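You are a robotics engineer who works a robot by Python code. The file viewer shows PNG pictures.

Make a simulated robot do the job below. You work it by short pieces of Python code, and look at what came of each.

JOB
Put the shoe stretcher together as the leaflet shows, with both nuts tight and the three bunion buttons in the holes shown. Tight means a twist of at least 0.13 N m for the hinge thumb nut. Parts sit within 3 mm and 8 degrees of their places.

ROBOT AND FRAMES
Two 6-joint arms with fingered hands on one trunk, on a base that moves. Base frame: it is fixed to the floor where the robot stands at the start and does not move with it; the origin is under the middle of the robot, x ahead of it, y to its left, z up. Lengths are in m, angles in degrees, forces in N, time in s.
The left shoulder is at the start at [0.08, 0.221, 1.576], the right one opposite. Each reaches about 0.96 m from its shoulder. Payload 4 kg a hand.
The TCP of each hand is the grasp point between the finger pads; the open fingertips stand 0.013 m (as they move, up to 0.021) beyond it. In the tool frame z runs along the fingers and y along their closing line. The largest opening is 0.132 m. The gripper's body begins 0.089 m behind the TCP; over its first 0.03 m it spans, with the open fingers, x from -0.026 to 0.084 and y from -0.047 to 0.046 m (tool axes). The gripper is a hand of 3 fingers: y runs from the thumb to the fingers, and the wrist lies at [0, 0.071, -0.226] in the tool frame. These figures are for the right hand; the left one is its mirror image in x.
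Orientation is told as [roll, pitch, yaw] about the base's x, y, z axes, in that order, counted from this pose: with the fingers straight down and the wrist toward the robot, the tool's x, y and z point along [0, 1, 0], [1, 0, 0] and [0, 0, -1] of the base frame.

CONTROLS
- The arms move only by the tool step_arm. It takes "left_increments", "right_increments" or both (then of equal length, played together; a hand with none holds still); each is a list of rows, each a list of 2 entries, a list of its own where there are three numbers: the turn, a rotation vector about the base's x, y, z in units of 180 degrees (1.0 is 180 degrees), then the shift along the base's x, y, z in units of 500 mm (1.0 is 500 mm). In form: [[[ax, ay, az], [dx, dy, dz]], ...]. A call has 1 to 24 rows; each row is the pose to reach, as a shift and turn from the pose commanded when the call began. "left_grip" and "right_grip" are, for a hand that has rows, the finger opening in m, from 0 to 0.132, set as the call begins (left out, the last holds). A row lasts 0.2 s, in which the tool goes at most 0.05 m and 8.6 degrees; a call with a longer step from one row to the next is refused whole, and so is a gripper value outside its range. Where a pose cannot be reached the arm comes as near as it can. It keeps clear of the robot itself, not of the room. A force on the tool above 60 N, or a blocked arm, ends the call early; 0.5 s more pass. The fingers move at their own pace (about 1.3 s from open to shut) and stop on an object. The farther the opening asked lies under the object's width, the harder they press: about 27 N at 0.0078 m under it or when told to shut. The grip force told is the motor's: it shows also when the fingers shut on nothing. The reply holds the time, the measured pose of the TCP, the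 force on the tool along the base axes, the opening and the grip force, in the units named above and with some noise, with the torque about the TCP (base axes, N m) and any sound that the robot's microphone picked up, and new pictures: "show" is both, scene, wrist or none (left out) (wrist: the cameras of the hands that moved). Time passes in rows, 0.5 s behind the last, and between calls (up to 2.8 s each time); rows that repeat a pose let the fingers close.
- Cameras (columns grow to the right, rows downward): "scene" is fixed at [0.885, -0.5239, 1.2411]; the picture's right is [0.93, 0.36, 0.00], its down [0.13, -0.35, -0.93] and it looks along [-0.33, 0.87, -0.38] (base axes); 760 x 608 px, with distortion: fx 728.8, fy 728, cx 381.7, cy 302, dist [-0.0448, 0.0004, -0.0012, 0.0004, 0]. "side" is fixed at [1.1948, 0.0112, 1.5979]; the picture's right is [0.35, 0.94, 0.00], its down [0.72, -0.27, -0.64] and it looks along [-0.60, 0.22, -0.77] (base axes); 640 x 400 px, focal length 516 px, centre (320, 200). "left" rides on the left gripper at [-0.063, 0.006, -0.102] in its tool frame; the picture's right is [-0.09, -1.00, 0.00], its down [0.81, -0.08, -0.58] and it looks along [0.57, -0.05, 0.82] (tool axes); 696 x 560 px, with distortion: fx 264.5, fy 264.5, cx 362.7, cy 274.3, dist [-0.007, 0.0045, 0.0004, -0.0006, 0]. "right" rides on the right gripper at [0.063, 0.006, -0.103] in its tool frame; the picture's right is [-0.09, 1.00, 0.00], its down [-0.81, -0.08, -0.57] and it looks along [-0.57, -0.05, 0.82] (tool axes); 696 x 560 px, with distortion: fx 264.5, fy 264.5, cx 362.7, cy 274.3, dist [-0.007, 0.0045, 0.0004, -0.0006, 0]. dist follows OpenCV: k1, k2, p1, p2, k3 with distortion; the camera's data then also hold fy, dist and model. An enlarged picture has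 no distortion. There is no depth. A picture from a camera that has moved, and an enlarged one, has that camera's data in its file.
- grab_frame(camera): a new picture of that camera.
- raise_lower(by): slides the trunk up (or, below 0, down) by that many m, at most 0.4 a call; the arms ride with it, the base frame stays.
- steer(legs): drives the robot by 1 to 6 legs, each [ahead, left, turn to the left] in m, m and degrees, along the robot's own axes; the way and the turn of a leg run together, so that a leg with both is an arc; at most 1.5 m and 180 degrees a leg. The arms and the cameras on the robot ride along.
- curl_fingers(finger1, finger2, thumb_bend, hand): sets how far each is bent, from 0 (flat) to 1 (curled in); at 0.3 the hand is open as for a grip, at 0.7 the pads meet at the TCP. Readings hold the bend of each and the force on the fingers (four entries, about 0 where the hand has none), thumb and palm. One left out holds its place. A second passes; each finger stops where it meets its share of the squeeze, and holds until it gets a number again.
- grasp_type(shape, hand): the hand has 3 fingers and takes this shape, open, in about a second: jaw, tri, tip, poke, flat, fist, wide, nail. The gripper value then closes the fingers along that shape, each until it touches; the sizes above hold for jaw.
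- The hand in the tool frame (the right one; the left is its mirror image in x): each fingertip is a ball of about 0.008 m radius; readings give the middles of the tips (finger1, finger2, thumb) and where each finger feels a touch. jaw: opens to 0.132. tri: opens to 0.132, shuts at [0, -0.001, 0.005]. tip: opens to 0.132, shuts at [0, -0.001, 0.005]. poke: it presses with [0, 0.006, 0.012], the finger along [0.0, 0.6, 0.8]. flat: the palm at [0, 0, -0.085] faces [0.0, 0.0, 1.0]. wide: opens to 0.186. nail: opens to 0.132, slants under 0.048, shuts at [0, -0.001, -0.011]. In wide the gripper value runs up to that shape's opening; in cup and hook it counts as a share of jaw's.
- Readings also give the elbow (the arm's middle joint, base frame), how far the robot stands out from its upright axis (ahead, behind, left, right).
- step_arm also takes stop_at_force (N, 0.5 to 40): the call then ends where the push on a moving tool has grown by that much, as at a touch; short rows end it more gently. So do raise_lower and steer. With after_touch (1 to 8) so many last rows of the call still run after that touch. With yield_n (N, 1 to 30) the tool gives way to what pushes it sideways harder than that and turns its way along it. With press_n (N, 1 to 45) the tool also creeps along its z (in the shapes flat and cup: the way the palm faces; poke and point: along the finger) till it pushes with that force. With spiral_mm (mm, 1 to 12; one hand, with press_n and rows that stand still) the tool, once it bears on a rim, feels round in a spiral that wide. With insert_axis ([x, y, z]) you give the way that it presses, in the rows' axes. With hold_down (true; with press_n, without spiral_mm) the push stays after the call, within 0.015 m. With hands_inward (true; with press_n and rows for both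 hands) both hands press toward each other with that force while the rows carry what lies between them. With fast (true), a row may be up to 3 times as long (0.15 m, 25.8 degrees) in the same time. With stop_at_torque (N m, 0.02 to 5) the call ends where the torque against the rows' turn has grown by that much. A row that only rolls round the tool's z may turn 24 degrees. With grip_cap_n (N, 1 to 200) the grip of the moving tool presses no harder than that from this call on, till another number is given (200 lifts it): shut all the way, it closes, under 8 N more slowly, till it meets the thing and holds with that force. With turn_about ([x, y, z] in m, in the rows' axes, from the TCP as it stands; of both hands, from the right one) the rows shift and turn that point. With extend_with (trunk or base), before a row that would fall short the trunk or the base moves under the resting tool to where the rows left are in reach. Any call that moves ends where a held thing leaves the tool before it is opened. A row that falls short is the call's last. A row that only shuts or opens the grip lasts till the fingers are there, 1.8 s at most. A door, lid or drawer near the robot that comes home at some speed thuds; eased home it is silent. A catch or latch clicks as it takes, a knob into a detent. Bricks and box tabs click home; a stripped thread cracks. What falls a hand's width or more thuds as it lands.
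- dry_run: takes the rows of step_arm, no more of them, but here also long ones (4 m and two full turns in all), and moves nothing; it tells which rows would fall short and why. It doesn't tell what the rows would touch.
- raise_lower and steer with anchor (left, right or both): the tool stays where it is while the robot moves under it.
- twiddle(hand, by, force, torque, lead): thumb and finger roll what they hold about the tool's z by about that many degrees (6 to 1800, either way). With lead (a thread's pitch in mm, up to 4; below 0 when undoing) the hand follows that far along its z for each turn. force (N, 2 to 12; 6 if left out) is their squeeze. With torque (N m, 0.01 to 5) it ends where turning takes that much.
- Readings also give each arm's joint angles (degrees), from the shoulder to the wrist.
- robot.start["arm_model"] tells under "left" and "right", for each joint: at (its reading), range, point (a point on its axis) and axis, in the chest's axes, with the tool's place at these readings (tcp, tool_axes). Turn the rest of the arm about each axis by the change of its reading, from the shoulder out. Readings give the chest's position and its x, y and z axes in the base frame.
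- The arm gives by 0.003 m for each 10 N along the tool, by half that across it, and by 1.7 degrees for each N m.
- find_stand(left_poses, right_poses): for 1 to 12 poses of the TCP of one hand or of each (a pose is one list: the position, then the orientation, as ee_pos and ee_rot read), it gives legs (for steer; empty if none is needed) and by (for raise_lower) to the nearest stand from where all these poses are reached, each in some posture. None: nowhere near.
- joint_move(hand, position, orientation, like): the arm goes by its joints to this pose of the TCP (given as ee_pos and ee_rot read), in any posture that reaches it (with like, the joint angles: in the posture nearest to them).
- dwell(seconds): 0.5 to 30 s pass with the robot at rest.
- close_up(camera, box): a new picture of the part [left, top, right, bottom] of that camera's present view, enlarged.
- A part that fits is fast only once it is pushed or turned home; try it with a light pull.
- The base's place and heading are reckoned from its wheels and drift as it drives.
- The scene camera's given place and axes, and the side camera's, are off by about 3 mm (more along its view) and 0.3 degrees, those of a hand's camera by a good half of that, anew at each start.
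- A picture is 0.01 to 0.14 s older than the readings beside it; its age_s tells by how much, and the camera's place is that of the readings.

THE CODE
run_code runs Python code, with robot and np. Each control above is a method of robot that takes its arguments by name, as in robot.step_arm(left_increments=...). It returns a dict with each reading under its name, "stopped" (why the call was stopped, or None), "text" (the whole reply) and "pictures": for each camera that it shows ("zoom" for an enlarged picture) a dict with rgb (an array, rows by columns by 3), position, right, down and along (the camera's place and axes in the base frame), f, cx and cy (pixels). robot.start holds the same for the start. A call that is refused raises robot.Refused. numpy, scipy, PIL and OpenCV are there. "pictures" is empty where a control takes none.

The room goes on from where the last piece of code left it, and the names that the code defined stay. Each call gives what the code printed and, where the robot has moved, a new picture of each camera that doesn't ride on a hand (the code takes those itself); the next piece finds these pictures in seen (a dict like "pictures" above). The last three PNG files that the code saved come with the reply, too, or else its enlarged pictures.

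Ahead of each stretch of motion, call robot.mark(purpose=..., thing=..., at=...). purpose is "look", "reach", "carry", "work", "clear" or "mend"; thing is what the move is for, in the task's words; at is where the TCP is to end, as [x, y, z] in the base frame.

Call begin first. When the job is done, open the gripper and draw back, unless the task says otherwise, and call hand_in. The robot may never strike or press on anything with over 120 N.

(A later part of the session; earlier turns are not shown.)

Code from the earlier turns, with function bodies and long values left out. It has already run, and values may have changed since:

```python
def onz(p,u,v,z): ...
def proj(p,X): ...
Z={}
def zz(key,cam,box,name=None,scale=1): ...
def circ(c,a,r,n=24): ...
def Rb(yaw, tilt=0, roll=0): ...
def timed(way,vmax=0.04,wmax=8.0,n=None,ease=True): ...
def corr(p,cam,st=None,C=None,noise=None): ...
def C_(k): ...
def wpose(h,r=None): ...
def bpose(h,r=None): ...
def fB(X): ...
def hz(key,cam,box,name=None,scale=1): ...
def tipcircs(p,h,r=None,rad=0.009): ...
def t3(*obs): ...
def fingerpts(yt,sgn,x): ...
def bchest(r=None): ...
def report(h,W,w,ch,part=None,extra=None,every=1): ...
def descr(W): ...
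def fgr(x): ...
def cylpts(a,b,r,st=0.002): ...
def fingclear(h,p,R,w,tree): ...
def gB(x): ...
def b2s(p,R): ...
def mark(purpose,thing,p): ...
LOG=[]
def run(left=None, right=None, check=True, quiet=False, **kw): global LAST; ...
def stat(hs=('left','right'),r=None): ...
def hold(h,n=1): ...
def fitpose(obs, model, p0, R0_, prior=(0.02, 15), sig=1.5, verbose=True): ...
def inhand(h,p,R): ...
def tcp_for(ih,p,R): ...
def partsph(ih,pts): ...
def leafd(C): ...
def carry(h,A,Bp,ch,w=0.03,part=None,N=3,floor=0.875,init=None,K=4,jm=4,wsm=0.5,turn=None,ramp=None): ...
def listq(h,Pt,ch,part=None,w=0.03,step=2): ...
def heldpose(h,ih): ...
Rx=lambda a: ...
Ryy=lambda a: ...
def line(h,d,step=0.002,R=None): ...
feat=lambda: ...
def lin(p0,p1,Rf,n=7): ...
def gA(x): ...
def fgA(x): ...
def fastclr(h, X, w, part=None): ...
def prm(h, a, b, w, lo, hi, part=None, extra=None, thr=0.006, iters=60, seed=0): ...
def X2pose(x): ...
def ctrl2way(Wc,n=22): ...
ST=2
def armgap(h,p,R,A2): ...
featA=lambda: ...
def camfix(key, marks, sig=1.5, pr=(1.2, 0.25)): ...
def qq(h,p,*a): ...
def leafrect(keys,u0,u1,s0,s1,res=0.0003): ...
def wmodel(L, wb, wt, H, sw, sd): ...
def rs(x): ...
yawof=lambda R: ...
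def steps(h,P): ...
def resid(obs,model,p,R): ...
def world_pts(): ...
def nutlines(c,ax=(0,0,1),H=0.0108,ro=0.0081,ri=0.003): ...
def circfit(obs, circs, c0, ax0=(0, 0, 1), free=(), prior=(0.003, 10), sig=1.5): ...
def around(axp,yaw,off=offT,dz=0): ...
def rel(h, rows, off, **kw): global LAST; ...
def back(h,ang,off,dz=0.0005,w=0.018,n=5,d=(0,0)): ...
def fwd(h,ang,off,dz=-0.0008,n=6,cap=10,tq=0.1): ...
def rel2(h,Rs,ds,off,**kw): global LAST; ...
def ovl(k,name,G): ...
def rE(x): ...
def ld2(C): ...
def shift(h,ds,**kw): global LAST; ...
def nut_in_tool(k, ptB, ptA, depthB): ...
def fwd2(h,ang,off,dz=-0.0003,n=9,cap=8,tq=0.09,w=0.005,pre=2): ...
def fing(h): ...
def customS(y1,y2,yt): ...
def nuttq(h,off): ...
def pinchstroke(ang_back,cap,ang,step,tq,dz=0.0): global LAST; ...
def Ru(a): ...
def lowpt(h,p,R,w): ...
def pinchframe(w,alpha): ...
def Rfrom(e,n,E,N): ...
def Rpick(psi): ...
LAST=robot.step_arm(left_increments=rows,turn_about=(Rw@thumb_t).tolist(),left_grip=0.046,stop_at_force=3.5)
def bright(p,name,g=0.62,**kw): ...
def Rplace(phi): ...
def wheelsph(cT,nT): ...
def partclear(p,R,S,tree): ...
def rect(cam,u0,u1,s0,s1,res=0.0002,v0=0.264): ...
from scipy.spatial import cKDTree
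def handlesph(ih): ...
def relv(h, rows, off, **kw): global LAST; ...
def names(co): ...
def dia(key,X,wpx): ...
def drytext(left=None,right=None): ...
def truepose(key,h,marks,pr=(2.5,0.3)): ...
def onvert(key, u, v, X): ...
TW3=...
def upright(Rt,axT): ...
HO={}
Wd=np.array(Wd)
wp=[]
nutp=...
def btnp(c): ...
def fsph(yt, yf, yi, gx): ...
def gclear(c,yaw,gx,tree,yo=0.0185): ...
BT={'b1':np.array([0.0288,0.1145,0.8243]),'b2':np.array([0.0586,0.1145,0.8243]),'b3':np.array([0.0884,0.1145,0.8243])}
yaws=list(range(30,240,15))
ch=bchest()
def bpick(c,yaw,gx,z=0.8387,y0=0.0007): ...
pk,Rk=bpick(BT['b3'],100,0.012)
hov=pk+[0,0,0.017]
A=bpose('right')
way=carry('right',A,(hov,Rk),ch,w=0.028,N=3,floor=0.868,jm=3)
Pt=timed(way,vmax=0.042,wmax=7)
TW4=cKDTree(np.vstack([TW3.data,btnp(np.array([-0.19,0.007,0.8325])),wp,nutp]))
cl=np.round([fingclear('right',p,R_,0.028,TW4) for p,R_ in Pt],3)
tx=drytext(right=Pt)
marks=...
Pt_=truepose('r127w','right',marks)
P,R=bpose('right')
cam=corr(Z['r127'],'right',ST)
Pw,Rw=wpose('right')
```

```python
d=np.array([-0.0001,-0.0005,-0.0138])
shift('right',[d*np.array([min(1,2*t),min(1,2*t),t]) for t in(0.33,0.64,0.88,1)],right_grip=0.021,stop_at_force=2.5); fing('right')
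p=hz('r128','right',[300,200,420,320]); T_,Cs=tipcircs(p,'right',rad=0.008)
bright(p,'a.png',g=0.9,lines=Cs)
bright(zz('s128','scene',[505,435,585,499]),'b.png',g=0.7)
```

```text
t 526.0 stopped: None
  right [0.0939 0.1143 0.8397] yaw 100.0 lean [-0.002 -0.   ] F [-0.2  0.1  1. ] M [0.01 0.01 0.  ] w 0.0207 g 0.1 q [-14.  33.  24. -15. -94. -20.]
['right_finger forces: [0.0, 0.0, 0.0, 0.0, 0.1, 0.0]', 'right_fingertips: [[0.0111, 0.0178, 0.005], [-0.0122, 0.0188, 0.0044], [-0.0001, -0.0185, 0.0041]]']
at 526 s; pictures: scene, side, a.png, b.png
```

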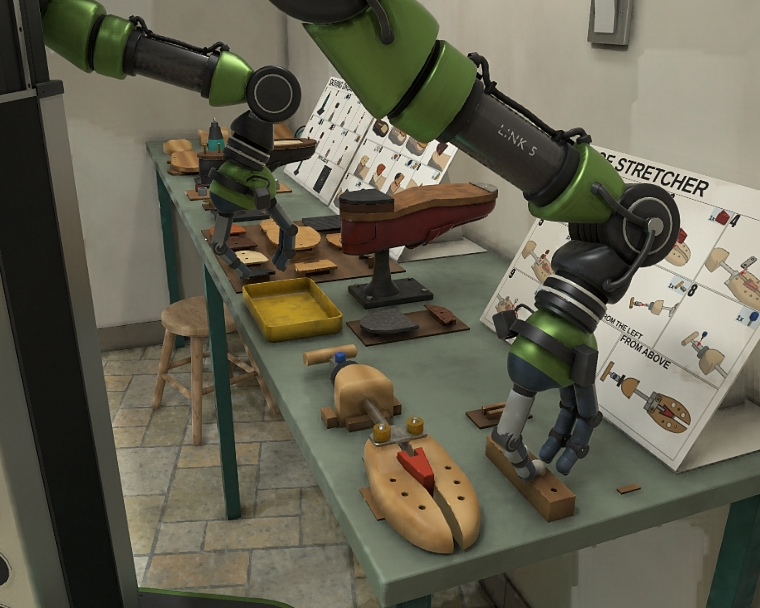

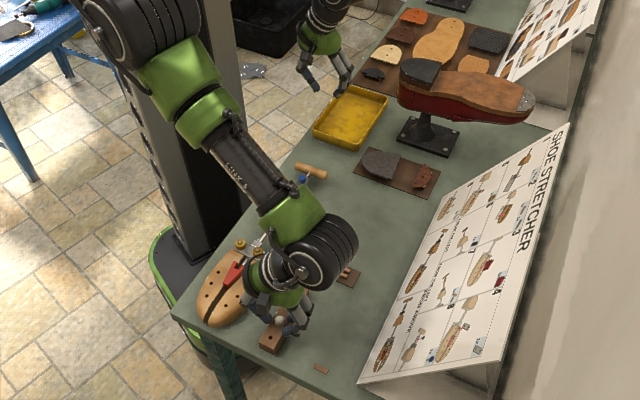

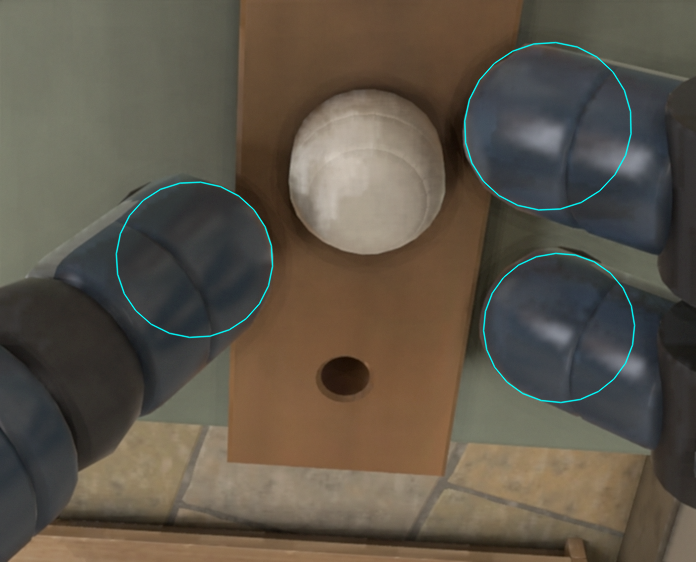

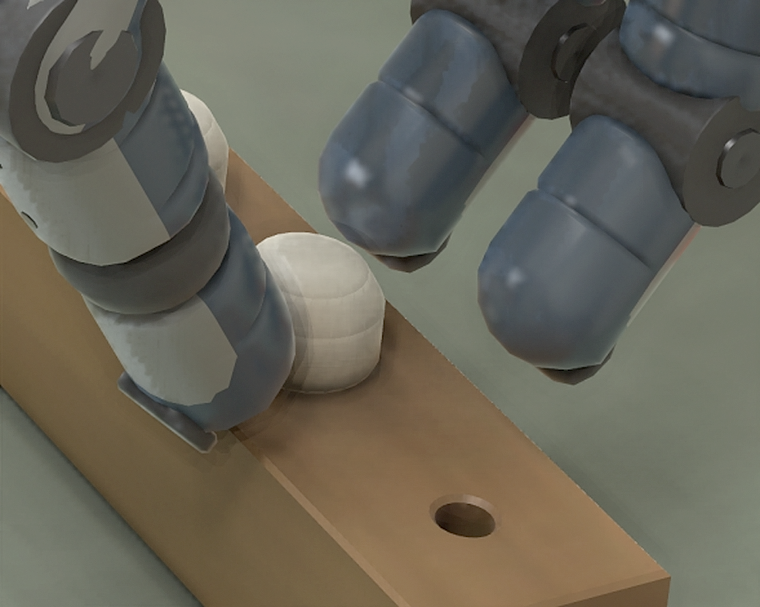

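```python
marks=[(np.array([0.0884,0.1145,0.8295]),367,171),(np.array([0.1180,0.1144,0.8243]),343,378),(np.array([0.1333,0.1006,0.8242]),231,460),(np.array([0.1333,0.128,0.8242]),442,472)]
Pt_=truepose('r128','right',marks)
for nm,a,b in(('th',(193,258),(215,355)),('f1',(548,128),(388,190)),('f2',(558,326),(548,298))): print(nm,t3(('r128',*a),('s128',*b)))
```

```text
shot [ 1.29 -0.22 -0.13  0.09  0.    0.15] res 3.8
true - read [-0.0005  0.0013 -0.0001]
th (array([0.0973, 0.0972, 0.8342]), [0.2, 0.2])
f1 (array([0.0791, 0.1308, 0.8348]), [0.6, 0.6])
f2 (array([0.1017, 0.1354, 0.8349]), [0.9, 0.9])
at 526 s; pictures: none, as the robot has not moved
```

```python
shift('right',[(0,0,0)]*4,right_grip=0.0,grip_cap_n=10); fing('right')
bright(hz('r129','right',[300,200,420,320]),'a.png',g=0.9)
bright(zz('s129','scene',[505,435,585,499]),'b.png',g=0.7)
```

```text
t 527.5 stopped: None
  right [0.0948 0.1142 0.8397] yaw 100.0 lean [-0.002  0.001] F [ 0.8 -2.1  1.7] M [0.02 0.02 0.  ] w 0.0051 g 5.7 q [-14.  33.  24. -15. -94. -20.]
['right_finger forces: [3.4, 0.0, 0.0, 0.0, 4.5, 0.0]', 'right_fingertips: [[0.0125, 0.0128, 0.0047], [-0.0122, 0.005, 0.004], [0.0002, -0.0097, 0.0041]]', 'right_touch: [[0.0086, 0.0081, 0.008], -, [0.002, -0.0059, 0.007]]']
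at 528 s; pictures: scene, side, a.png, b.png
```

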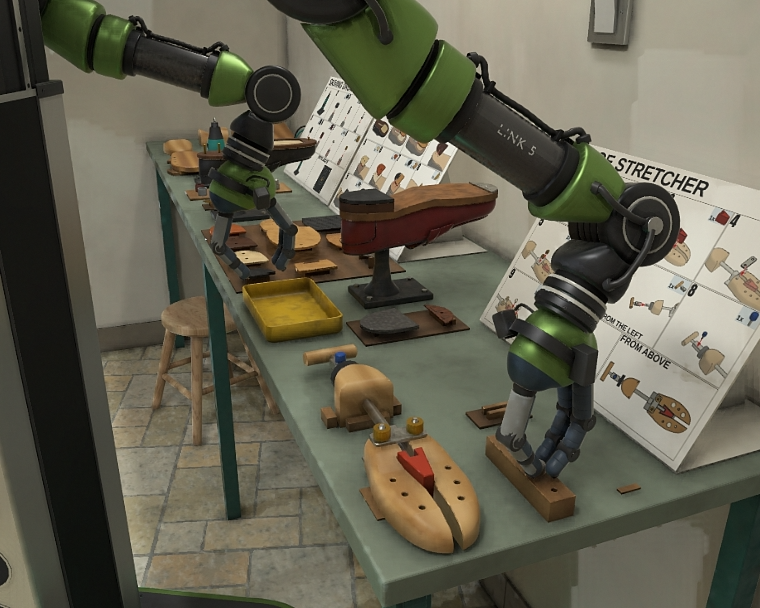

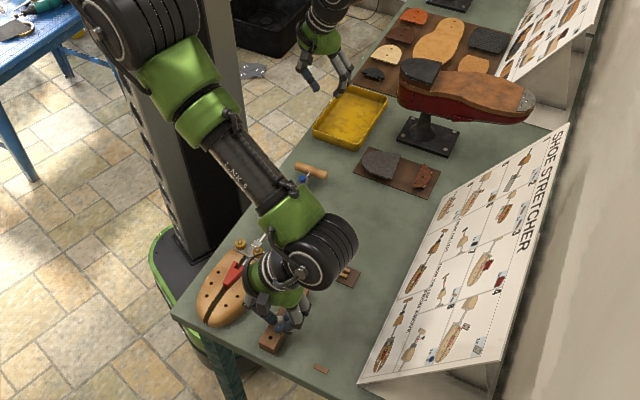

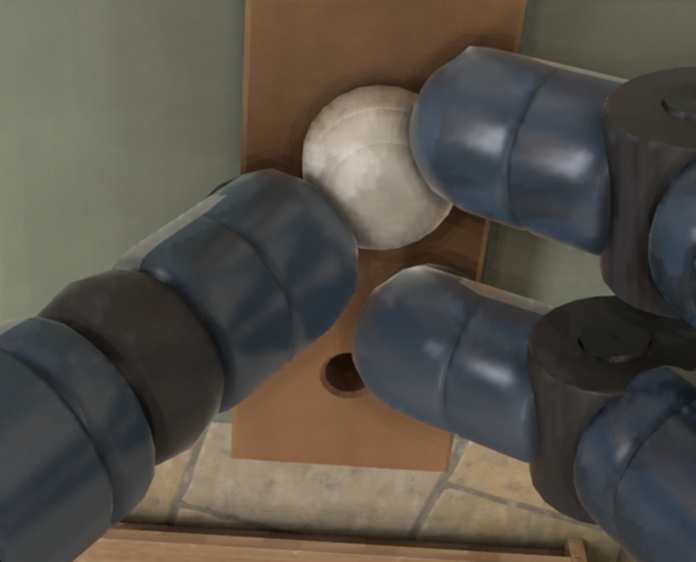

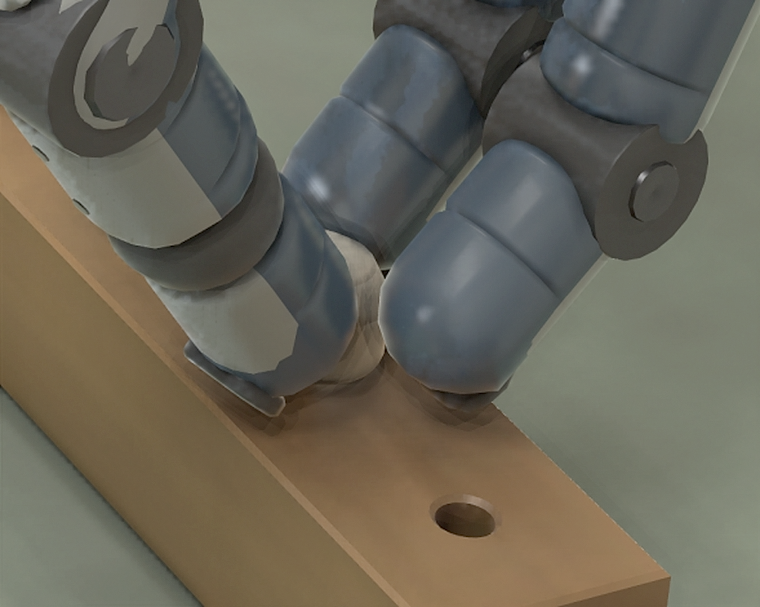

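```python
mark('carry','bunion button',HO['B3']+np.array([0.006,0.001,0.0143]))
shift('right',[(0,0.0005,0.001),(0,0.0008,0.003),(0,0.0008,0.0055)]); fing('right')
bright(hz('r130','right',[300,200,420,320]),'a.png',g=0.9)
bright(zz('s130','scene',[505,435,585,499]),'b.png',g=0.7)
```

```text
t 528.7 stopped: None
  right [0.0955 0.1157 0.8463] yaw 100.0 lean [-0.002  0.001] F [ 0.4 -0.1  1. ] M [-0.02  0.04  0.  ] w 0.0029 g 4.9 q [-14.  32.  28. -15. -97. -20.]
['right_finger forces: [0.5, 0.1, 0.1, 0.0, 1.7, 0.1]', 'right_fingertips: [[0.012, 0.01, 0.004], [-0.0122, 0.005, 0.004], [0.0008, -0.0066, 0.0023]]', 'right_touch: [[0.0075, 0.0072, 0.0133], -, [0.0046, -0.0062, 0.0103]]']
at 529 s; pictures: scene, side, a.png, b.png
```

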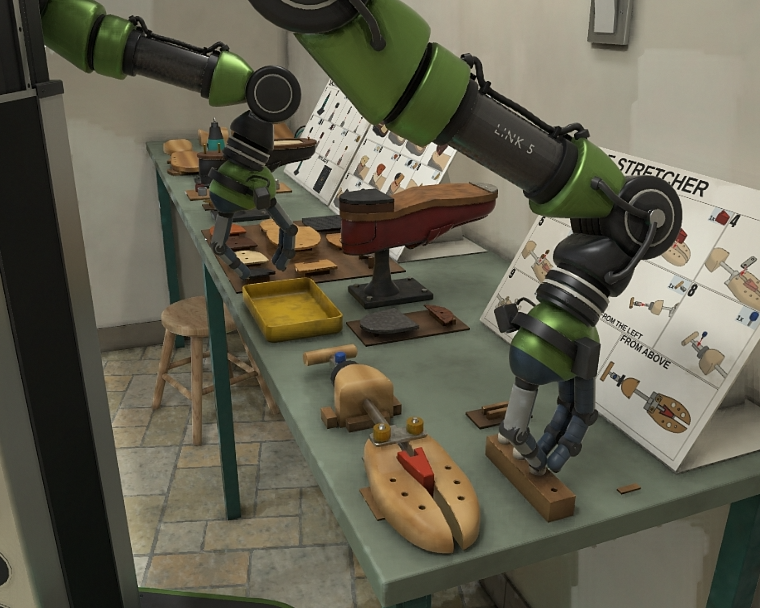

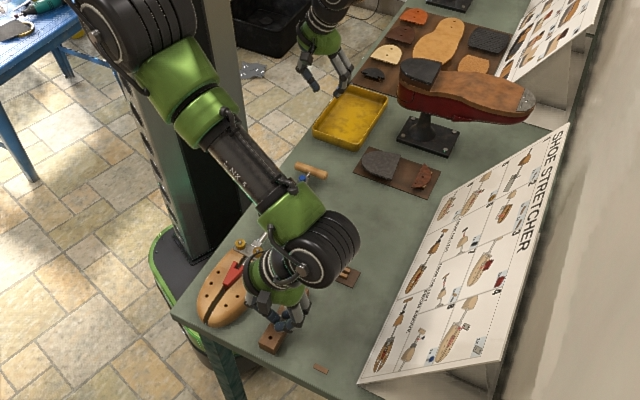

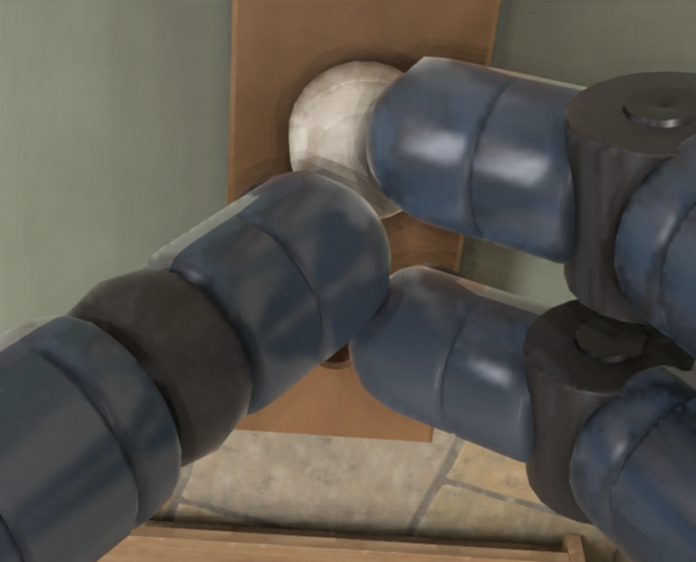

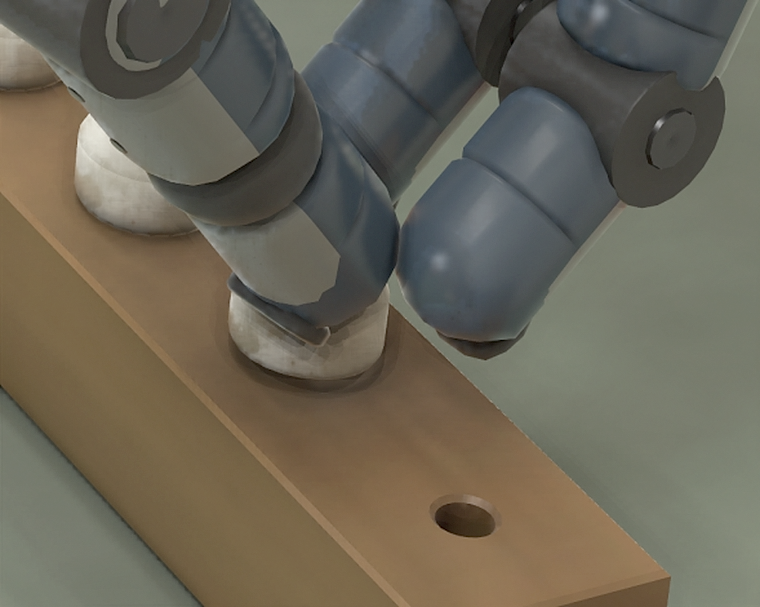

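```python
P,R=bpose('right'); mark('mend','bunion button',P+np.array([0,0,0.016]))
shift('right',[(0,0,0.001),(0,0,0.005),(0,0,0.011),(0,0,0.016)],right_grip=0.03)
LAST=robot.grasp_type(shape='nail',hand='right'); LOG.append(LAST); stat(['right']); fing('right')
shift('right',[(0,0,0),(0,0,-0.002),(0,0,-0.005),(0,0,-0.008),(0,0,-0.010)],right_grip=0.027,grip_cap_n=5); fing('right')
bright(hz('r131','right',[280,170,440,330]),'a.png',g=0.9)
bright(zz('s131','scene',[495,410,595,500]),'b.png',g=0.7); bright(zz('d131','side',[250,290,320,350]),'c.png',g=0.7)
```

```text
t 529.9 stopped: None
  right [0.0936 0.115  0.8618] yaw 100.0 lean [-0.002 -0.   ] F [ 0.  -0.1 -0.3] M [ 0.01  0.04 -0.04] w 0.0292 g 0.0 q [ -14.   28.   39.  -16. -103.  -22.]
t 530.8 stopped: None
  right [0.0937 0.1149 0.8615] yaw 100.0 lean [-0.002 -0.   ] F [-0.2  0.1  0.5] M [ 0.02 -0.01 -0.01] w 0.1302 g 0.0 q [ -14.   28.   39.  -16. -103.  -22.]
['right_finger forces: [0.0, 0.0, 0.1, 0.1, 0.0, 0.1]', 'right_fingertips: [[0.0122, 0.0719, 0.0059], [-0.012, 0.0716, 0.006], [0.0003, -0.0734, 0.0056]]']
t 534.8 stopped: None
  right [0.0944 0.116  0.8527] yaw 100.0 lean [-0.002 -0.   ] F [-0.4 -0.4 -0.1] M [-0.02 -0.01 -0.04] w 0.0264 g 0.2 q [ -14.   30.   33.  -15. -100.  -21.]
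['right_finger forces: [0.0, 0.1, 0.0, 0.0, 0.0, 0.0]', 'right_fingertips: [[0.012, 0.0212, -0.0099], [-0.0115, 0.022, -0.0113], [-0.0003, -0.0232, -0.012]]']
at 535 s; pictures: scene, side, a.png, b.png, c.png
```

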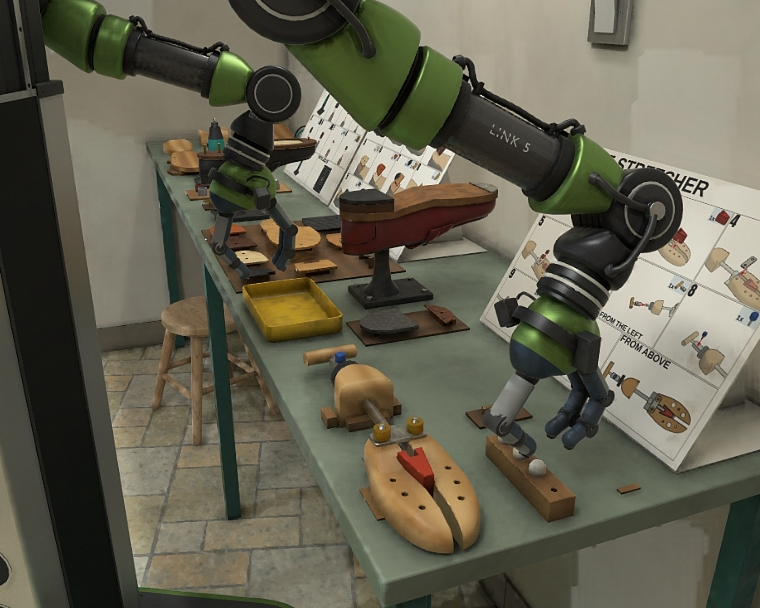

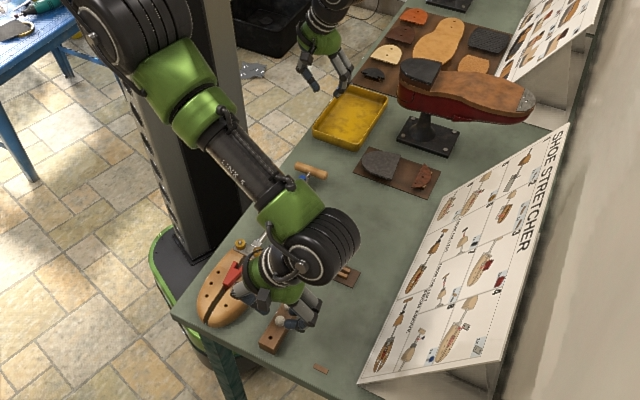

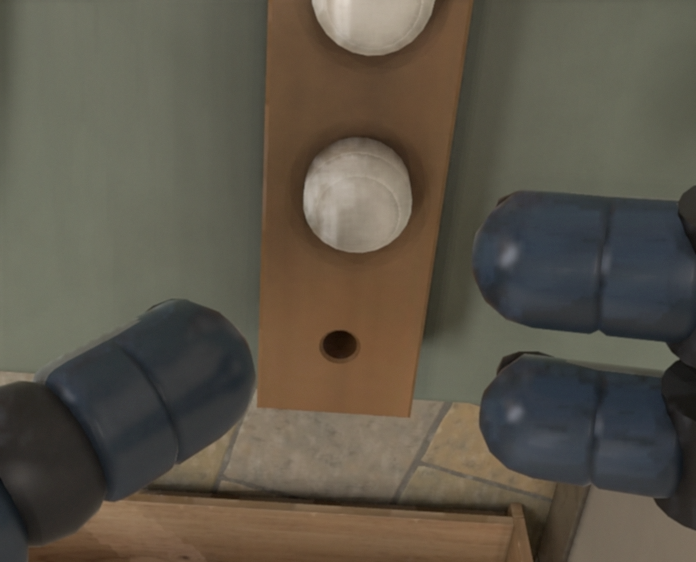

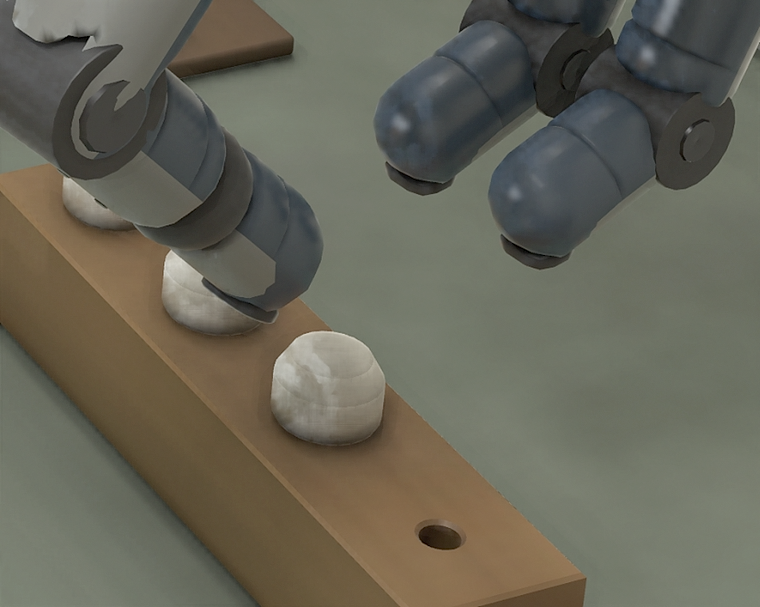

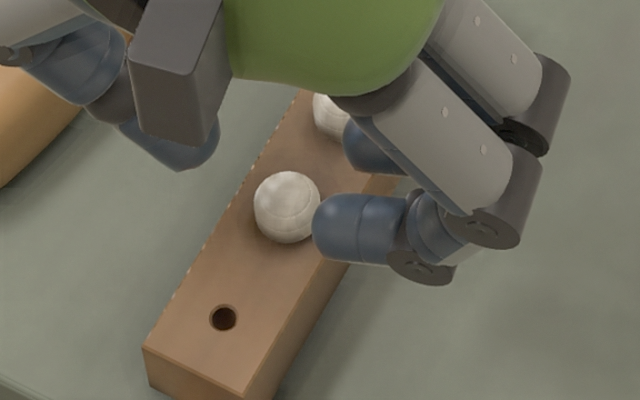

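```python
P,R=bpose('right'); ch=bchest()
for y in(100,110,120):
    p,R_=bpick(BT['b3'],y,0.012,z=0.821); print(y,qq('right',p,y),drytext(right=[(p,R_)]))
marks=[(np.array([0.0884,0.1145,0.8295]),357,195),(np.array([0.1180,0.1144,0.8243]),339,346),(np.array([0.1333,0.1006,0.8242]),259,407),(np.array([0.1333,0.128,0.8242]),409,416)]
Pt_=truepose('r131','right',marks)
for nm,a,b in(('th',(180,373),(265,248)),('f1',(542,260),(428,127)),('f2',(541,415),(543,197))):
    X,r=t3(('r131',*a),('s131',*b)); print(nm,X,r,(R.T@(X-Pt_)).round(4))
bright(zz('s132','scene',[515,415,585,470]),'b.png',g=0.6); bright(hz('l132','left',[0,0,696,560]),'a.png')
```

```text
100 None right hand would fall short: row 1 (row 1: the arm is stretched; short by 0.015 m and 0.0 degrees; the last pose is in reach with the trunk moved by -0.05 m; wi
110 None right hand would fall short: row 1 (row 1: the arm is stretched; short by 0.011 m and 3.0 degrees; the last pose is in reach with the trunk moved by -0.1 m; wit
120 None OK
shot [-0.08  0.05  1.77  0.07  0.1  -0.03] res 2.3
true - read [ 0.0009  0.0002 -0.0015]
th [0.0978 0.0941 0.864 ] [0.4, 0.4] [ 0.0014 -0.0222 -0.0128]
f1 [0.0785 0.1347 0.8636] [0.1, 0.1] [ 0.0134  0.0212 -0.0124]
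f2 [0.1005 0.1391 0.8637] [0.0, 0.0] [-0.009   0.0217 -0.0125]
at 535 s; pictures: scene, side, b.png, a.png
```

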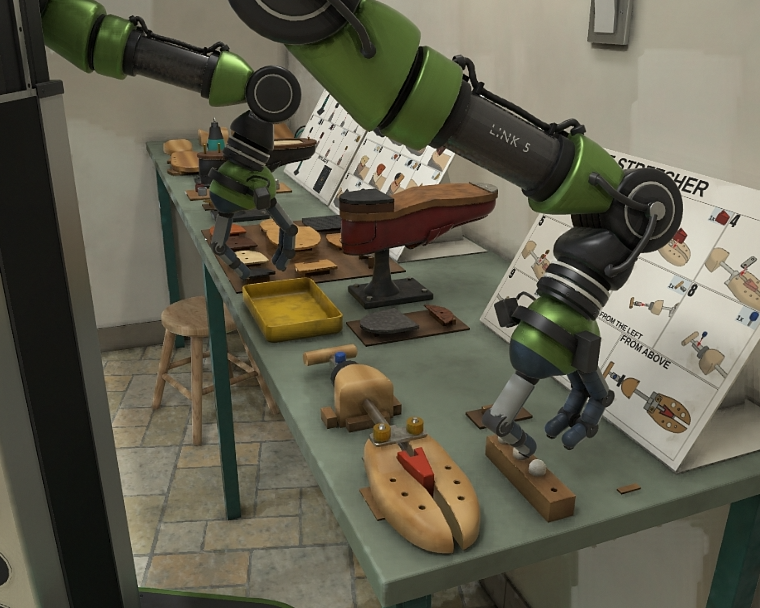

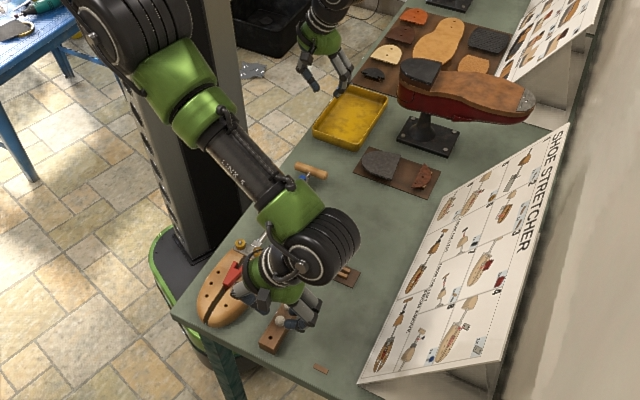

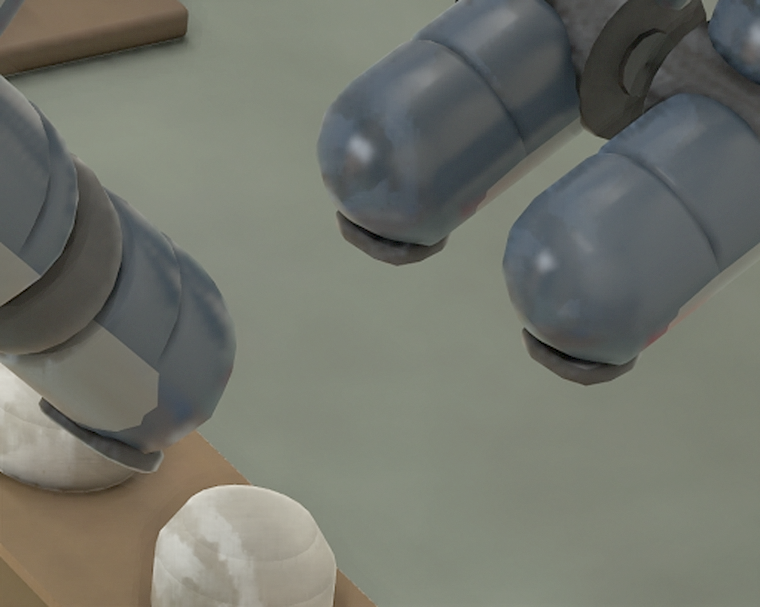

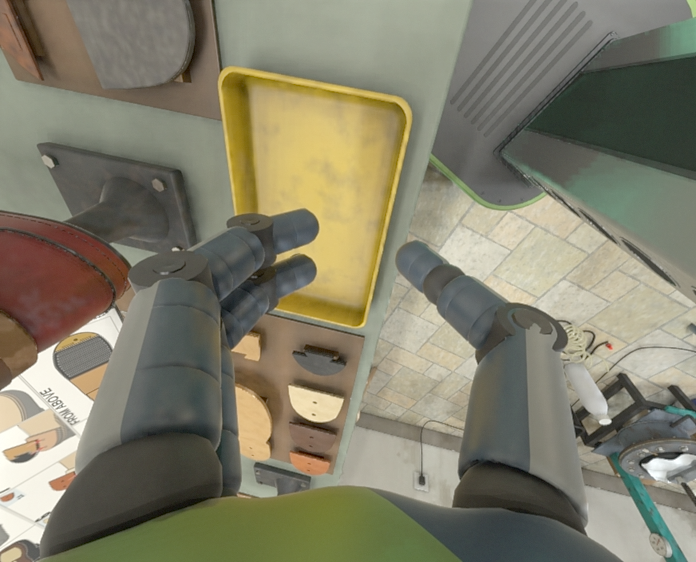

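```python
mark('reach','bunion button',np.array([0.0944,0.1149,0.8215]))
LAST=robot.raise_lower(by=-0.02); LOG.append(LAST); stat(['left','right']); ch=bchest()
p=hz('r133','right',[300,200,420,340]); T_,Cs=tipcircs(p,'right',rad=0.007)
bright(p,'a.png',g=0.9,lines=Cs); fing('right')
bright(zz('s133','scene',[505,425,595,497]),'b.png',g=0.7)
```

```text
t 535.8 stopped: None
  left [-0.3983 -0.0422  0.8781] yaw 93.2 lean [ 0.006 -0.175] F [-0.1 -0.6  0. ] M [-0.02  0.01  0.  ] w 0.0371 g 0.0 q [  10.  -42.  115.   11. -101.   20.]
  right [0.0934 0.1159 0.8326] yaw 100.0 lean [-0.002 -0.   ] F [-0.1  0.4 -0.3] M [-0.01 -0.    0.  ] w 0.0264 g 0.1 q [ -14.   30.   33.  -15. -100.  -21.]
['right_finger forces: [0.0, 0.1, 0.1, 0.0, 0.1, 0.1]', 'right_fingertips: [[0.012, 0.0212, -0.0099], [-0.0115, 0.022, -0.0113], [-0.0003, -0.0232, -0.012]]']
at 536 s; pictures: scene, side, a.png, b.png
```

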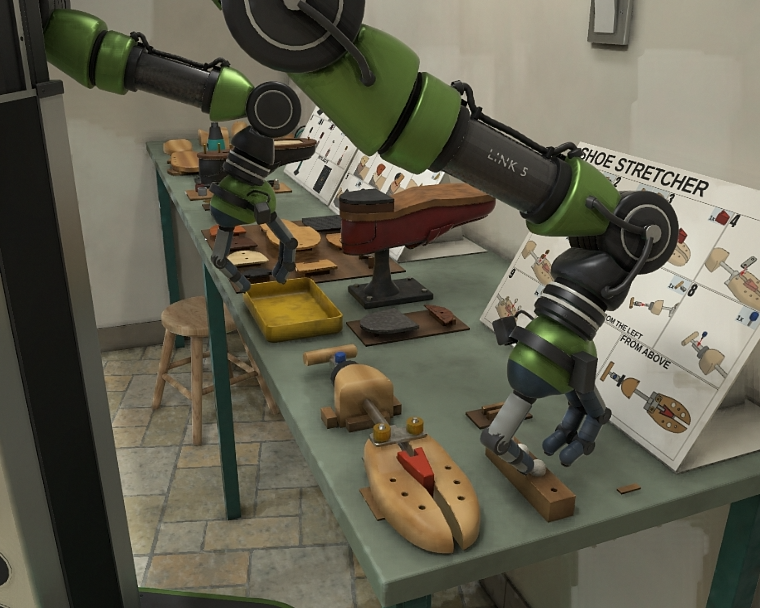

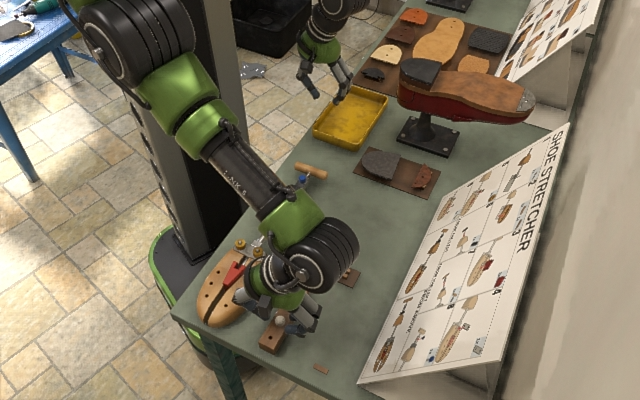

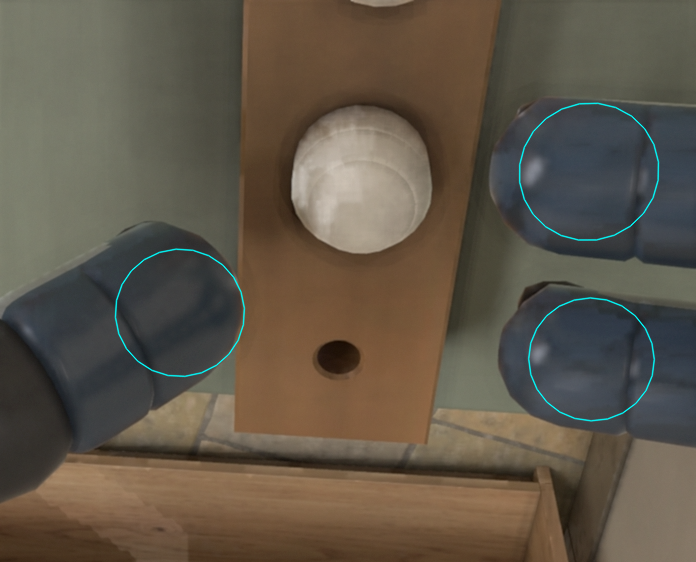

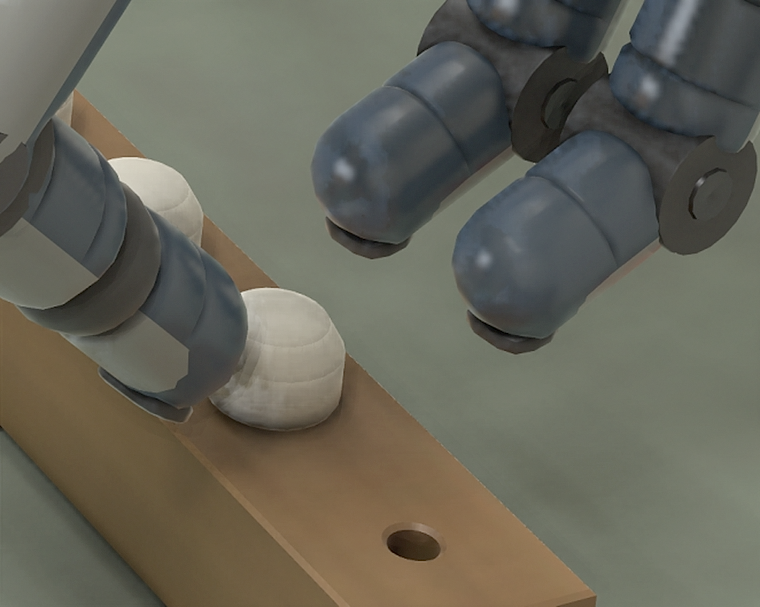

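```python
marks=[(np.array([0.0884,0.1145,0.8295]),361,179),(np.array([0.1180,0.1144,0.8243]),337,359),(np.array([0.1333,0.1006,0.8242]),236,430),(np.array([0.1333,0.128,0.8242]),426,443)]
Pt_=truepose('r133','right',marks); P,R=bpose('right')
Bs={}
for nm,a,b in(('th',(160,303),(178,335)),('f1',(568,178),(372,178)),('f2',(570,360),(515,270))):
    X,r=t3(('r133',*a),('s133',*b)); Bs[nm]=X; print(nm,X,r,(R.T@(X-Pt_)).round(4))
mid=(Bs['th']+Bs['f1'])/2; print('pinch middle - button',(mid-BT['b3']).round(4),'in tool',(R.T@(mid-BT['b3'])).round(4))
```

```text
shot [ 1.98  0.38  2.78  0.08  0.21 -0.18] res 3.0
true - read [ 0.0015  0.0026 -0.0021]
th [0.0975 0.0941 0.8438] [0.4, 0.4] [ 0.0016 -0.0245 -0.0133]
f1 [0.0781 0.134  0.8438] [0.5, 0.5] [ 0.0138  0.0182 -0.0134]
f2 [0.1005 0.1385 0.8441] [0.6, 0.6] [-0.009   0.0188 -0.0136]
pinch middle - button [-0.0006 -0.0005  0.0195] in tool [ 0.0006 -0.0004 -0.0195]
at 536 s; pictures: none, as the robot has not moved
```

```python
shift('right',[(0.0003,0.0002,-0.002),(0.0006,0.0004,-0.005),(0.0006,0.0004,-0.008),(0.0006,0.0004,-0.010),(0.0006,0.0004,-0.0115),(0.0006,0.0004,-0.013)],right_grip=0.017,stop_at_force=2.5); fing('right')
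bright(hz('r134','right',[300,220,420,340]),'a.png',g=0.9)
bright(zz('s134','scene',[505,435,585,499]),'b.png',g=0.7)
```

```text
t 537.6 stopped: stopped in row 6 (right hand): the force on the tool changed by as much as was asked; the commanded pose now lies on the row's line, as far along as the tool got
  right [0.0941 0.1158 0.8233] yaw 100.0 lean [-0.002  0.001] F [0.3 1.4 0.4] M [0.   0.   0.03] w 0.0171 g 0.2 q [-14.  33.  25. -15. -95. -20.]
  > stopped in row 6 (right hand): the force on the tool changed by as much as was asked; the commanded pose now lies on the row's line, as far along as the tool got
['right_finger forces: [0.0, 0.0, 0.0, 0.0, 1.0, 0.1]', 'right_fingertips: [[0.0117, 0.0169, -0.0115], [-0.012, 0.0177, -0.0105], [-0.0007, -0.0165, -0.0119]]', 'right_touch: [-, -, [-0.0014, -0.0161, -0.0015]]']
at 538 s; pictures: scene, side, a.png, b.png
```

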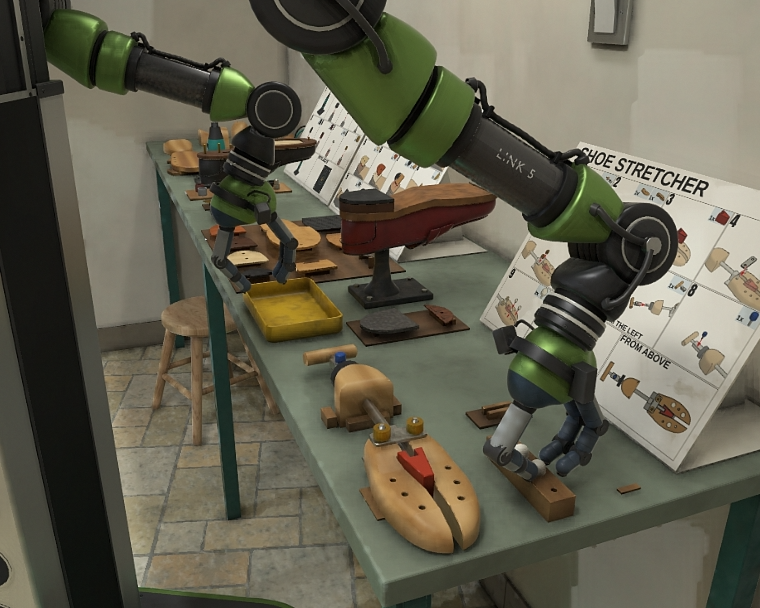

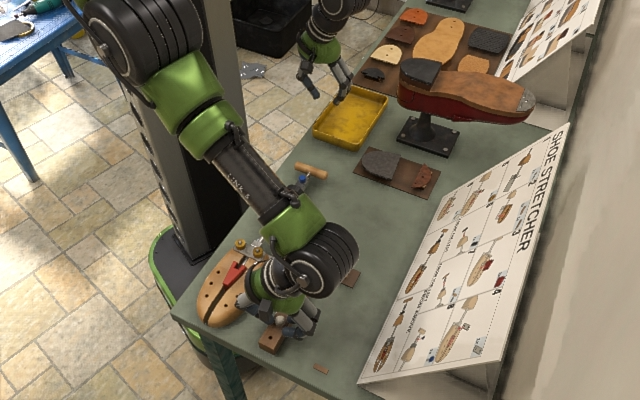

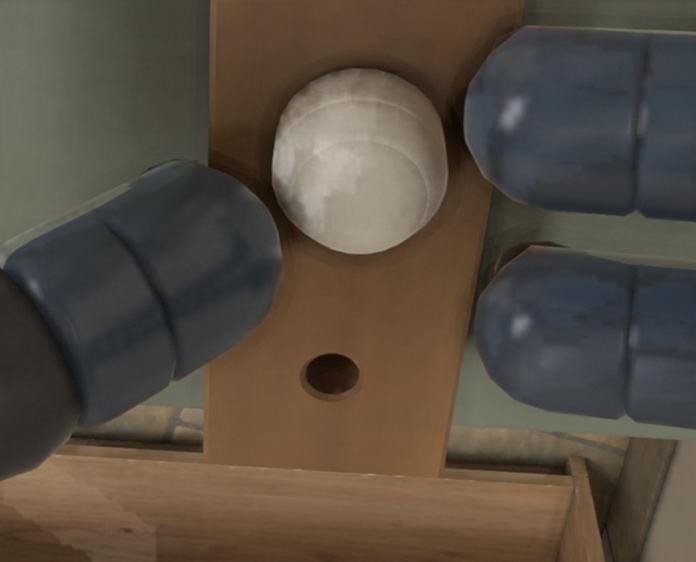

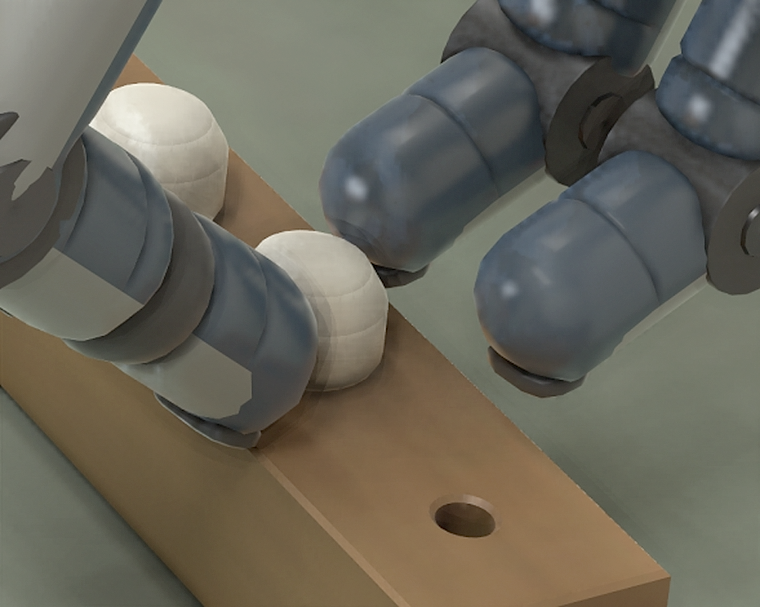

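```python
P,R=bpose('right'); E=R[:,1]; axr=np.cross([0,0,1.],E); thn=(0,-0.016,-0.0015)
relv('right',[(axr*1.8,(0,0.0002,0.0003)),(axr*3.3,(0,0.0003,0.0004))],thn); fing('right')
shift('right',[(0,0,0)]*4,right_grip=0.0,grip_cap_n=8); fing('right')
bright(hz('r135','right',[300,220,420,340]),'a.png',g=0.9)
bright(zz('s135','scene',[505,435,585,499]),'b.png',g=0.7); bright(zz('d135','side',[258,300,306,340]),'c.png',g=0.7)
```

```text
t 538.6 stopped: None
  right [0.0951 0.1151 0.8222] yaw 100.0 lean [-0.006  0.025] F [-0.9  0.1 -0.1] M [ 0.    0.   -0.02] w 0.018 g 0.0 q [-14.  41.   8. -15. -88. -18.]
['right_finger forces: [0.0, 0.0, 0.0, 0.0, 0.1, 0.1]', 'right_fingertips: [[0.0117, 0.0169, -0.0115], [-0.012, 0.0177, -0.0105], [0.0001, -0.0184, -0.0122]]']
t 540.4 stopped: None
  right [0.0951 0.1153 0.8225] yaw 100.0 lean [-0.005  0.026] F [-0.1 -0.   1.5] M [-0.02  0.02  0.01] w 0.0052 g 7.4 q [-14.  41.   8. -15. -88. -18.]
['right_finger forces: [6.0, 0.0, 0.0, 0.1, 5.5, 0.0]', 'right_fingertips: [[0.0122, 0.0124, -0.0101], [-0.0123, 0.0041, -0.0119], [-0.0003, -0.0118, -0.0129]]', 'right_touch: [[0.0073, 0.0074, -0.0039], -, [0.0023, -0.0069, -0.0089]]']
at 540 s; pictures: scene, side, a.png, b.png, c.png
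```

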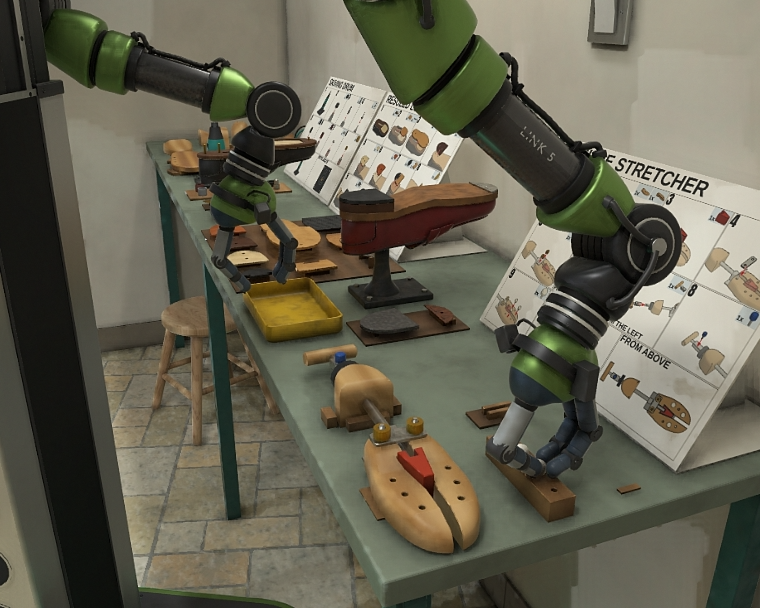

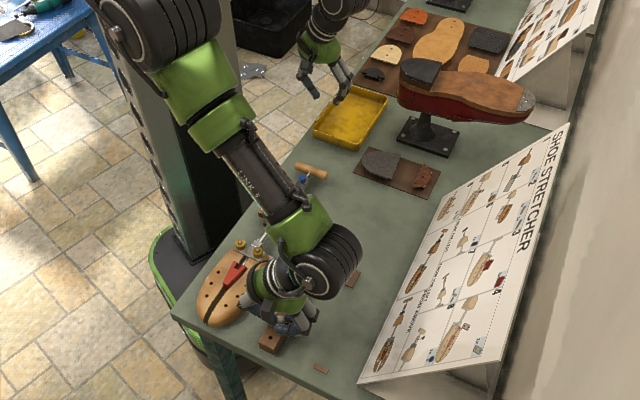

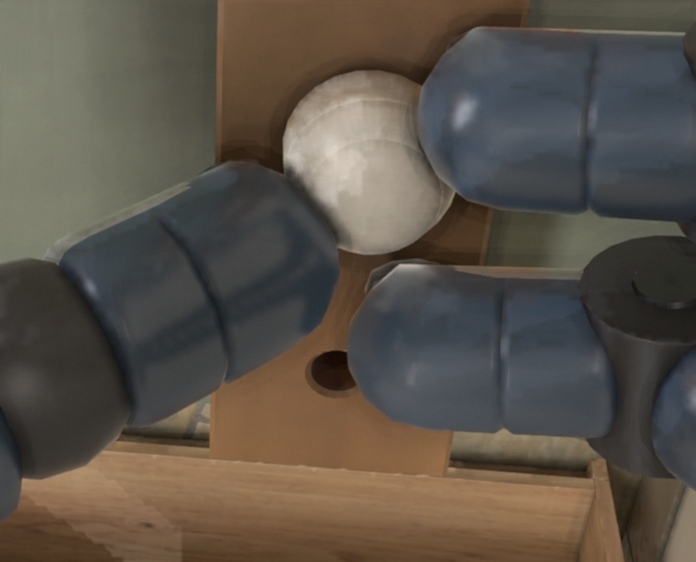

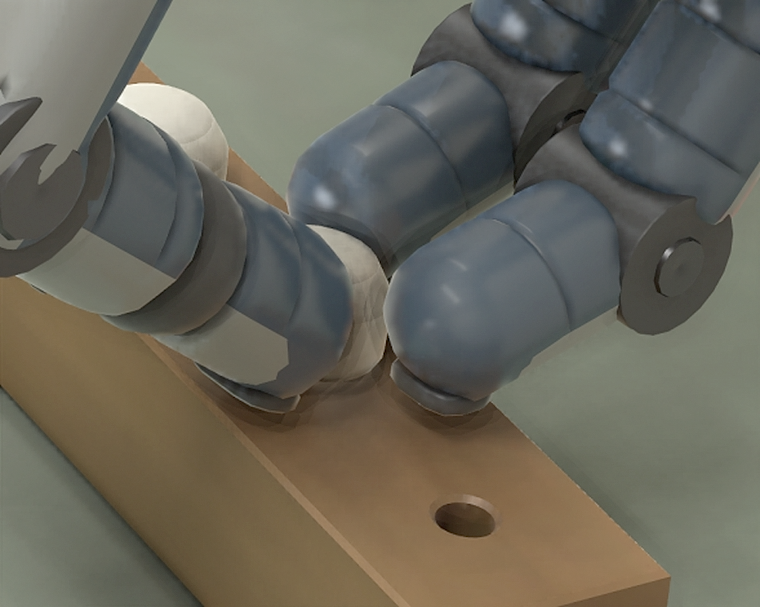

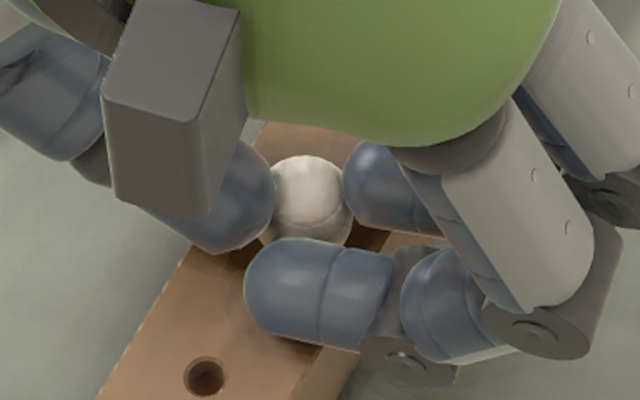

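```python
mark('carry','bunion button',HO['B1']+np.array([0.003,0.005,-0.001]))
shift('right',[(0,0,0.0015),(0,0,0.0035),(0,0,0.0055)]); fing('right')
bright(hz('r136','right',[300,220,420,340]),'a.png',g=0.9)
bright(zz('s136','scene',[505,435,585,499]),'b.png',g=0.7)
```

```text
t 541.6 stopped: None
  right [0.0936 0.115  0.8284] yaw 100.1 lean [-0.004  0.022] F [0.4 1.1 0.6] M [-0.04  0.03  0.01] w 0.0048 g 8.0 q [-14.  33.  25. -16. -97. -20.]
['right_finger forces: [5.0, 0.0, 0.1, 0.0, 4.6, 0.0]', 'right_fingertips: [[0.012, 0.0116, -0.0112], [-0.0123, 0.0041, -0.0119], [0.0, -0.0114, -0.0125]]', 'right_touch: [[0.0071, 0.0068, -0.0029], -, [0.0026, -0.0062, -0.0078]]']
at 542 s; pictures: scene, side, a.png, b.png
```

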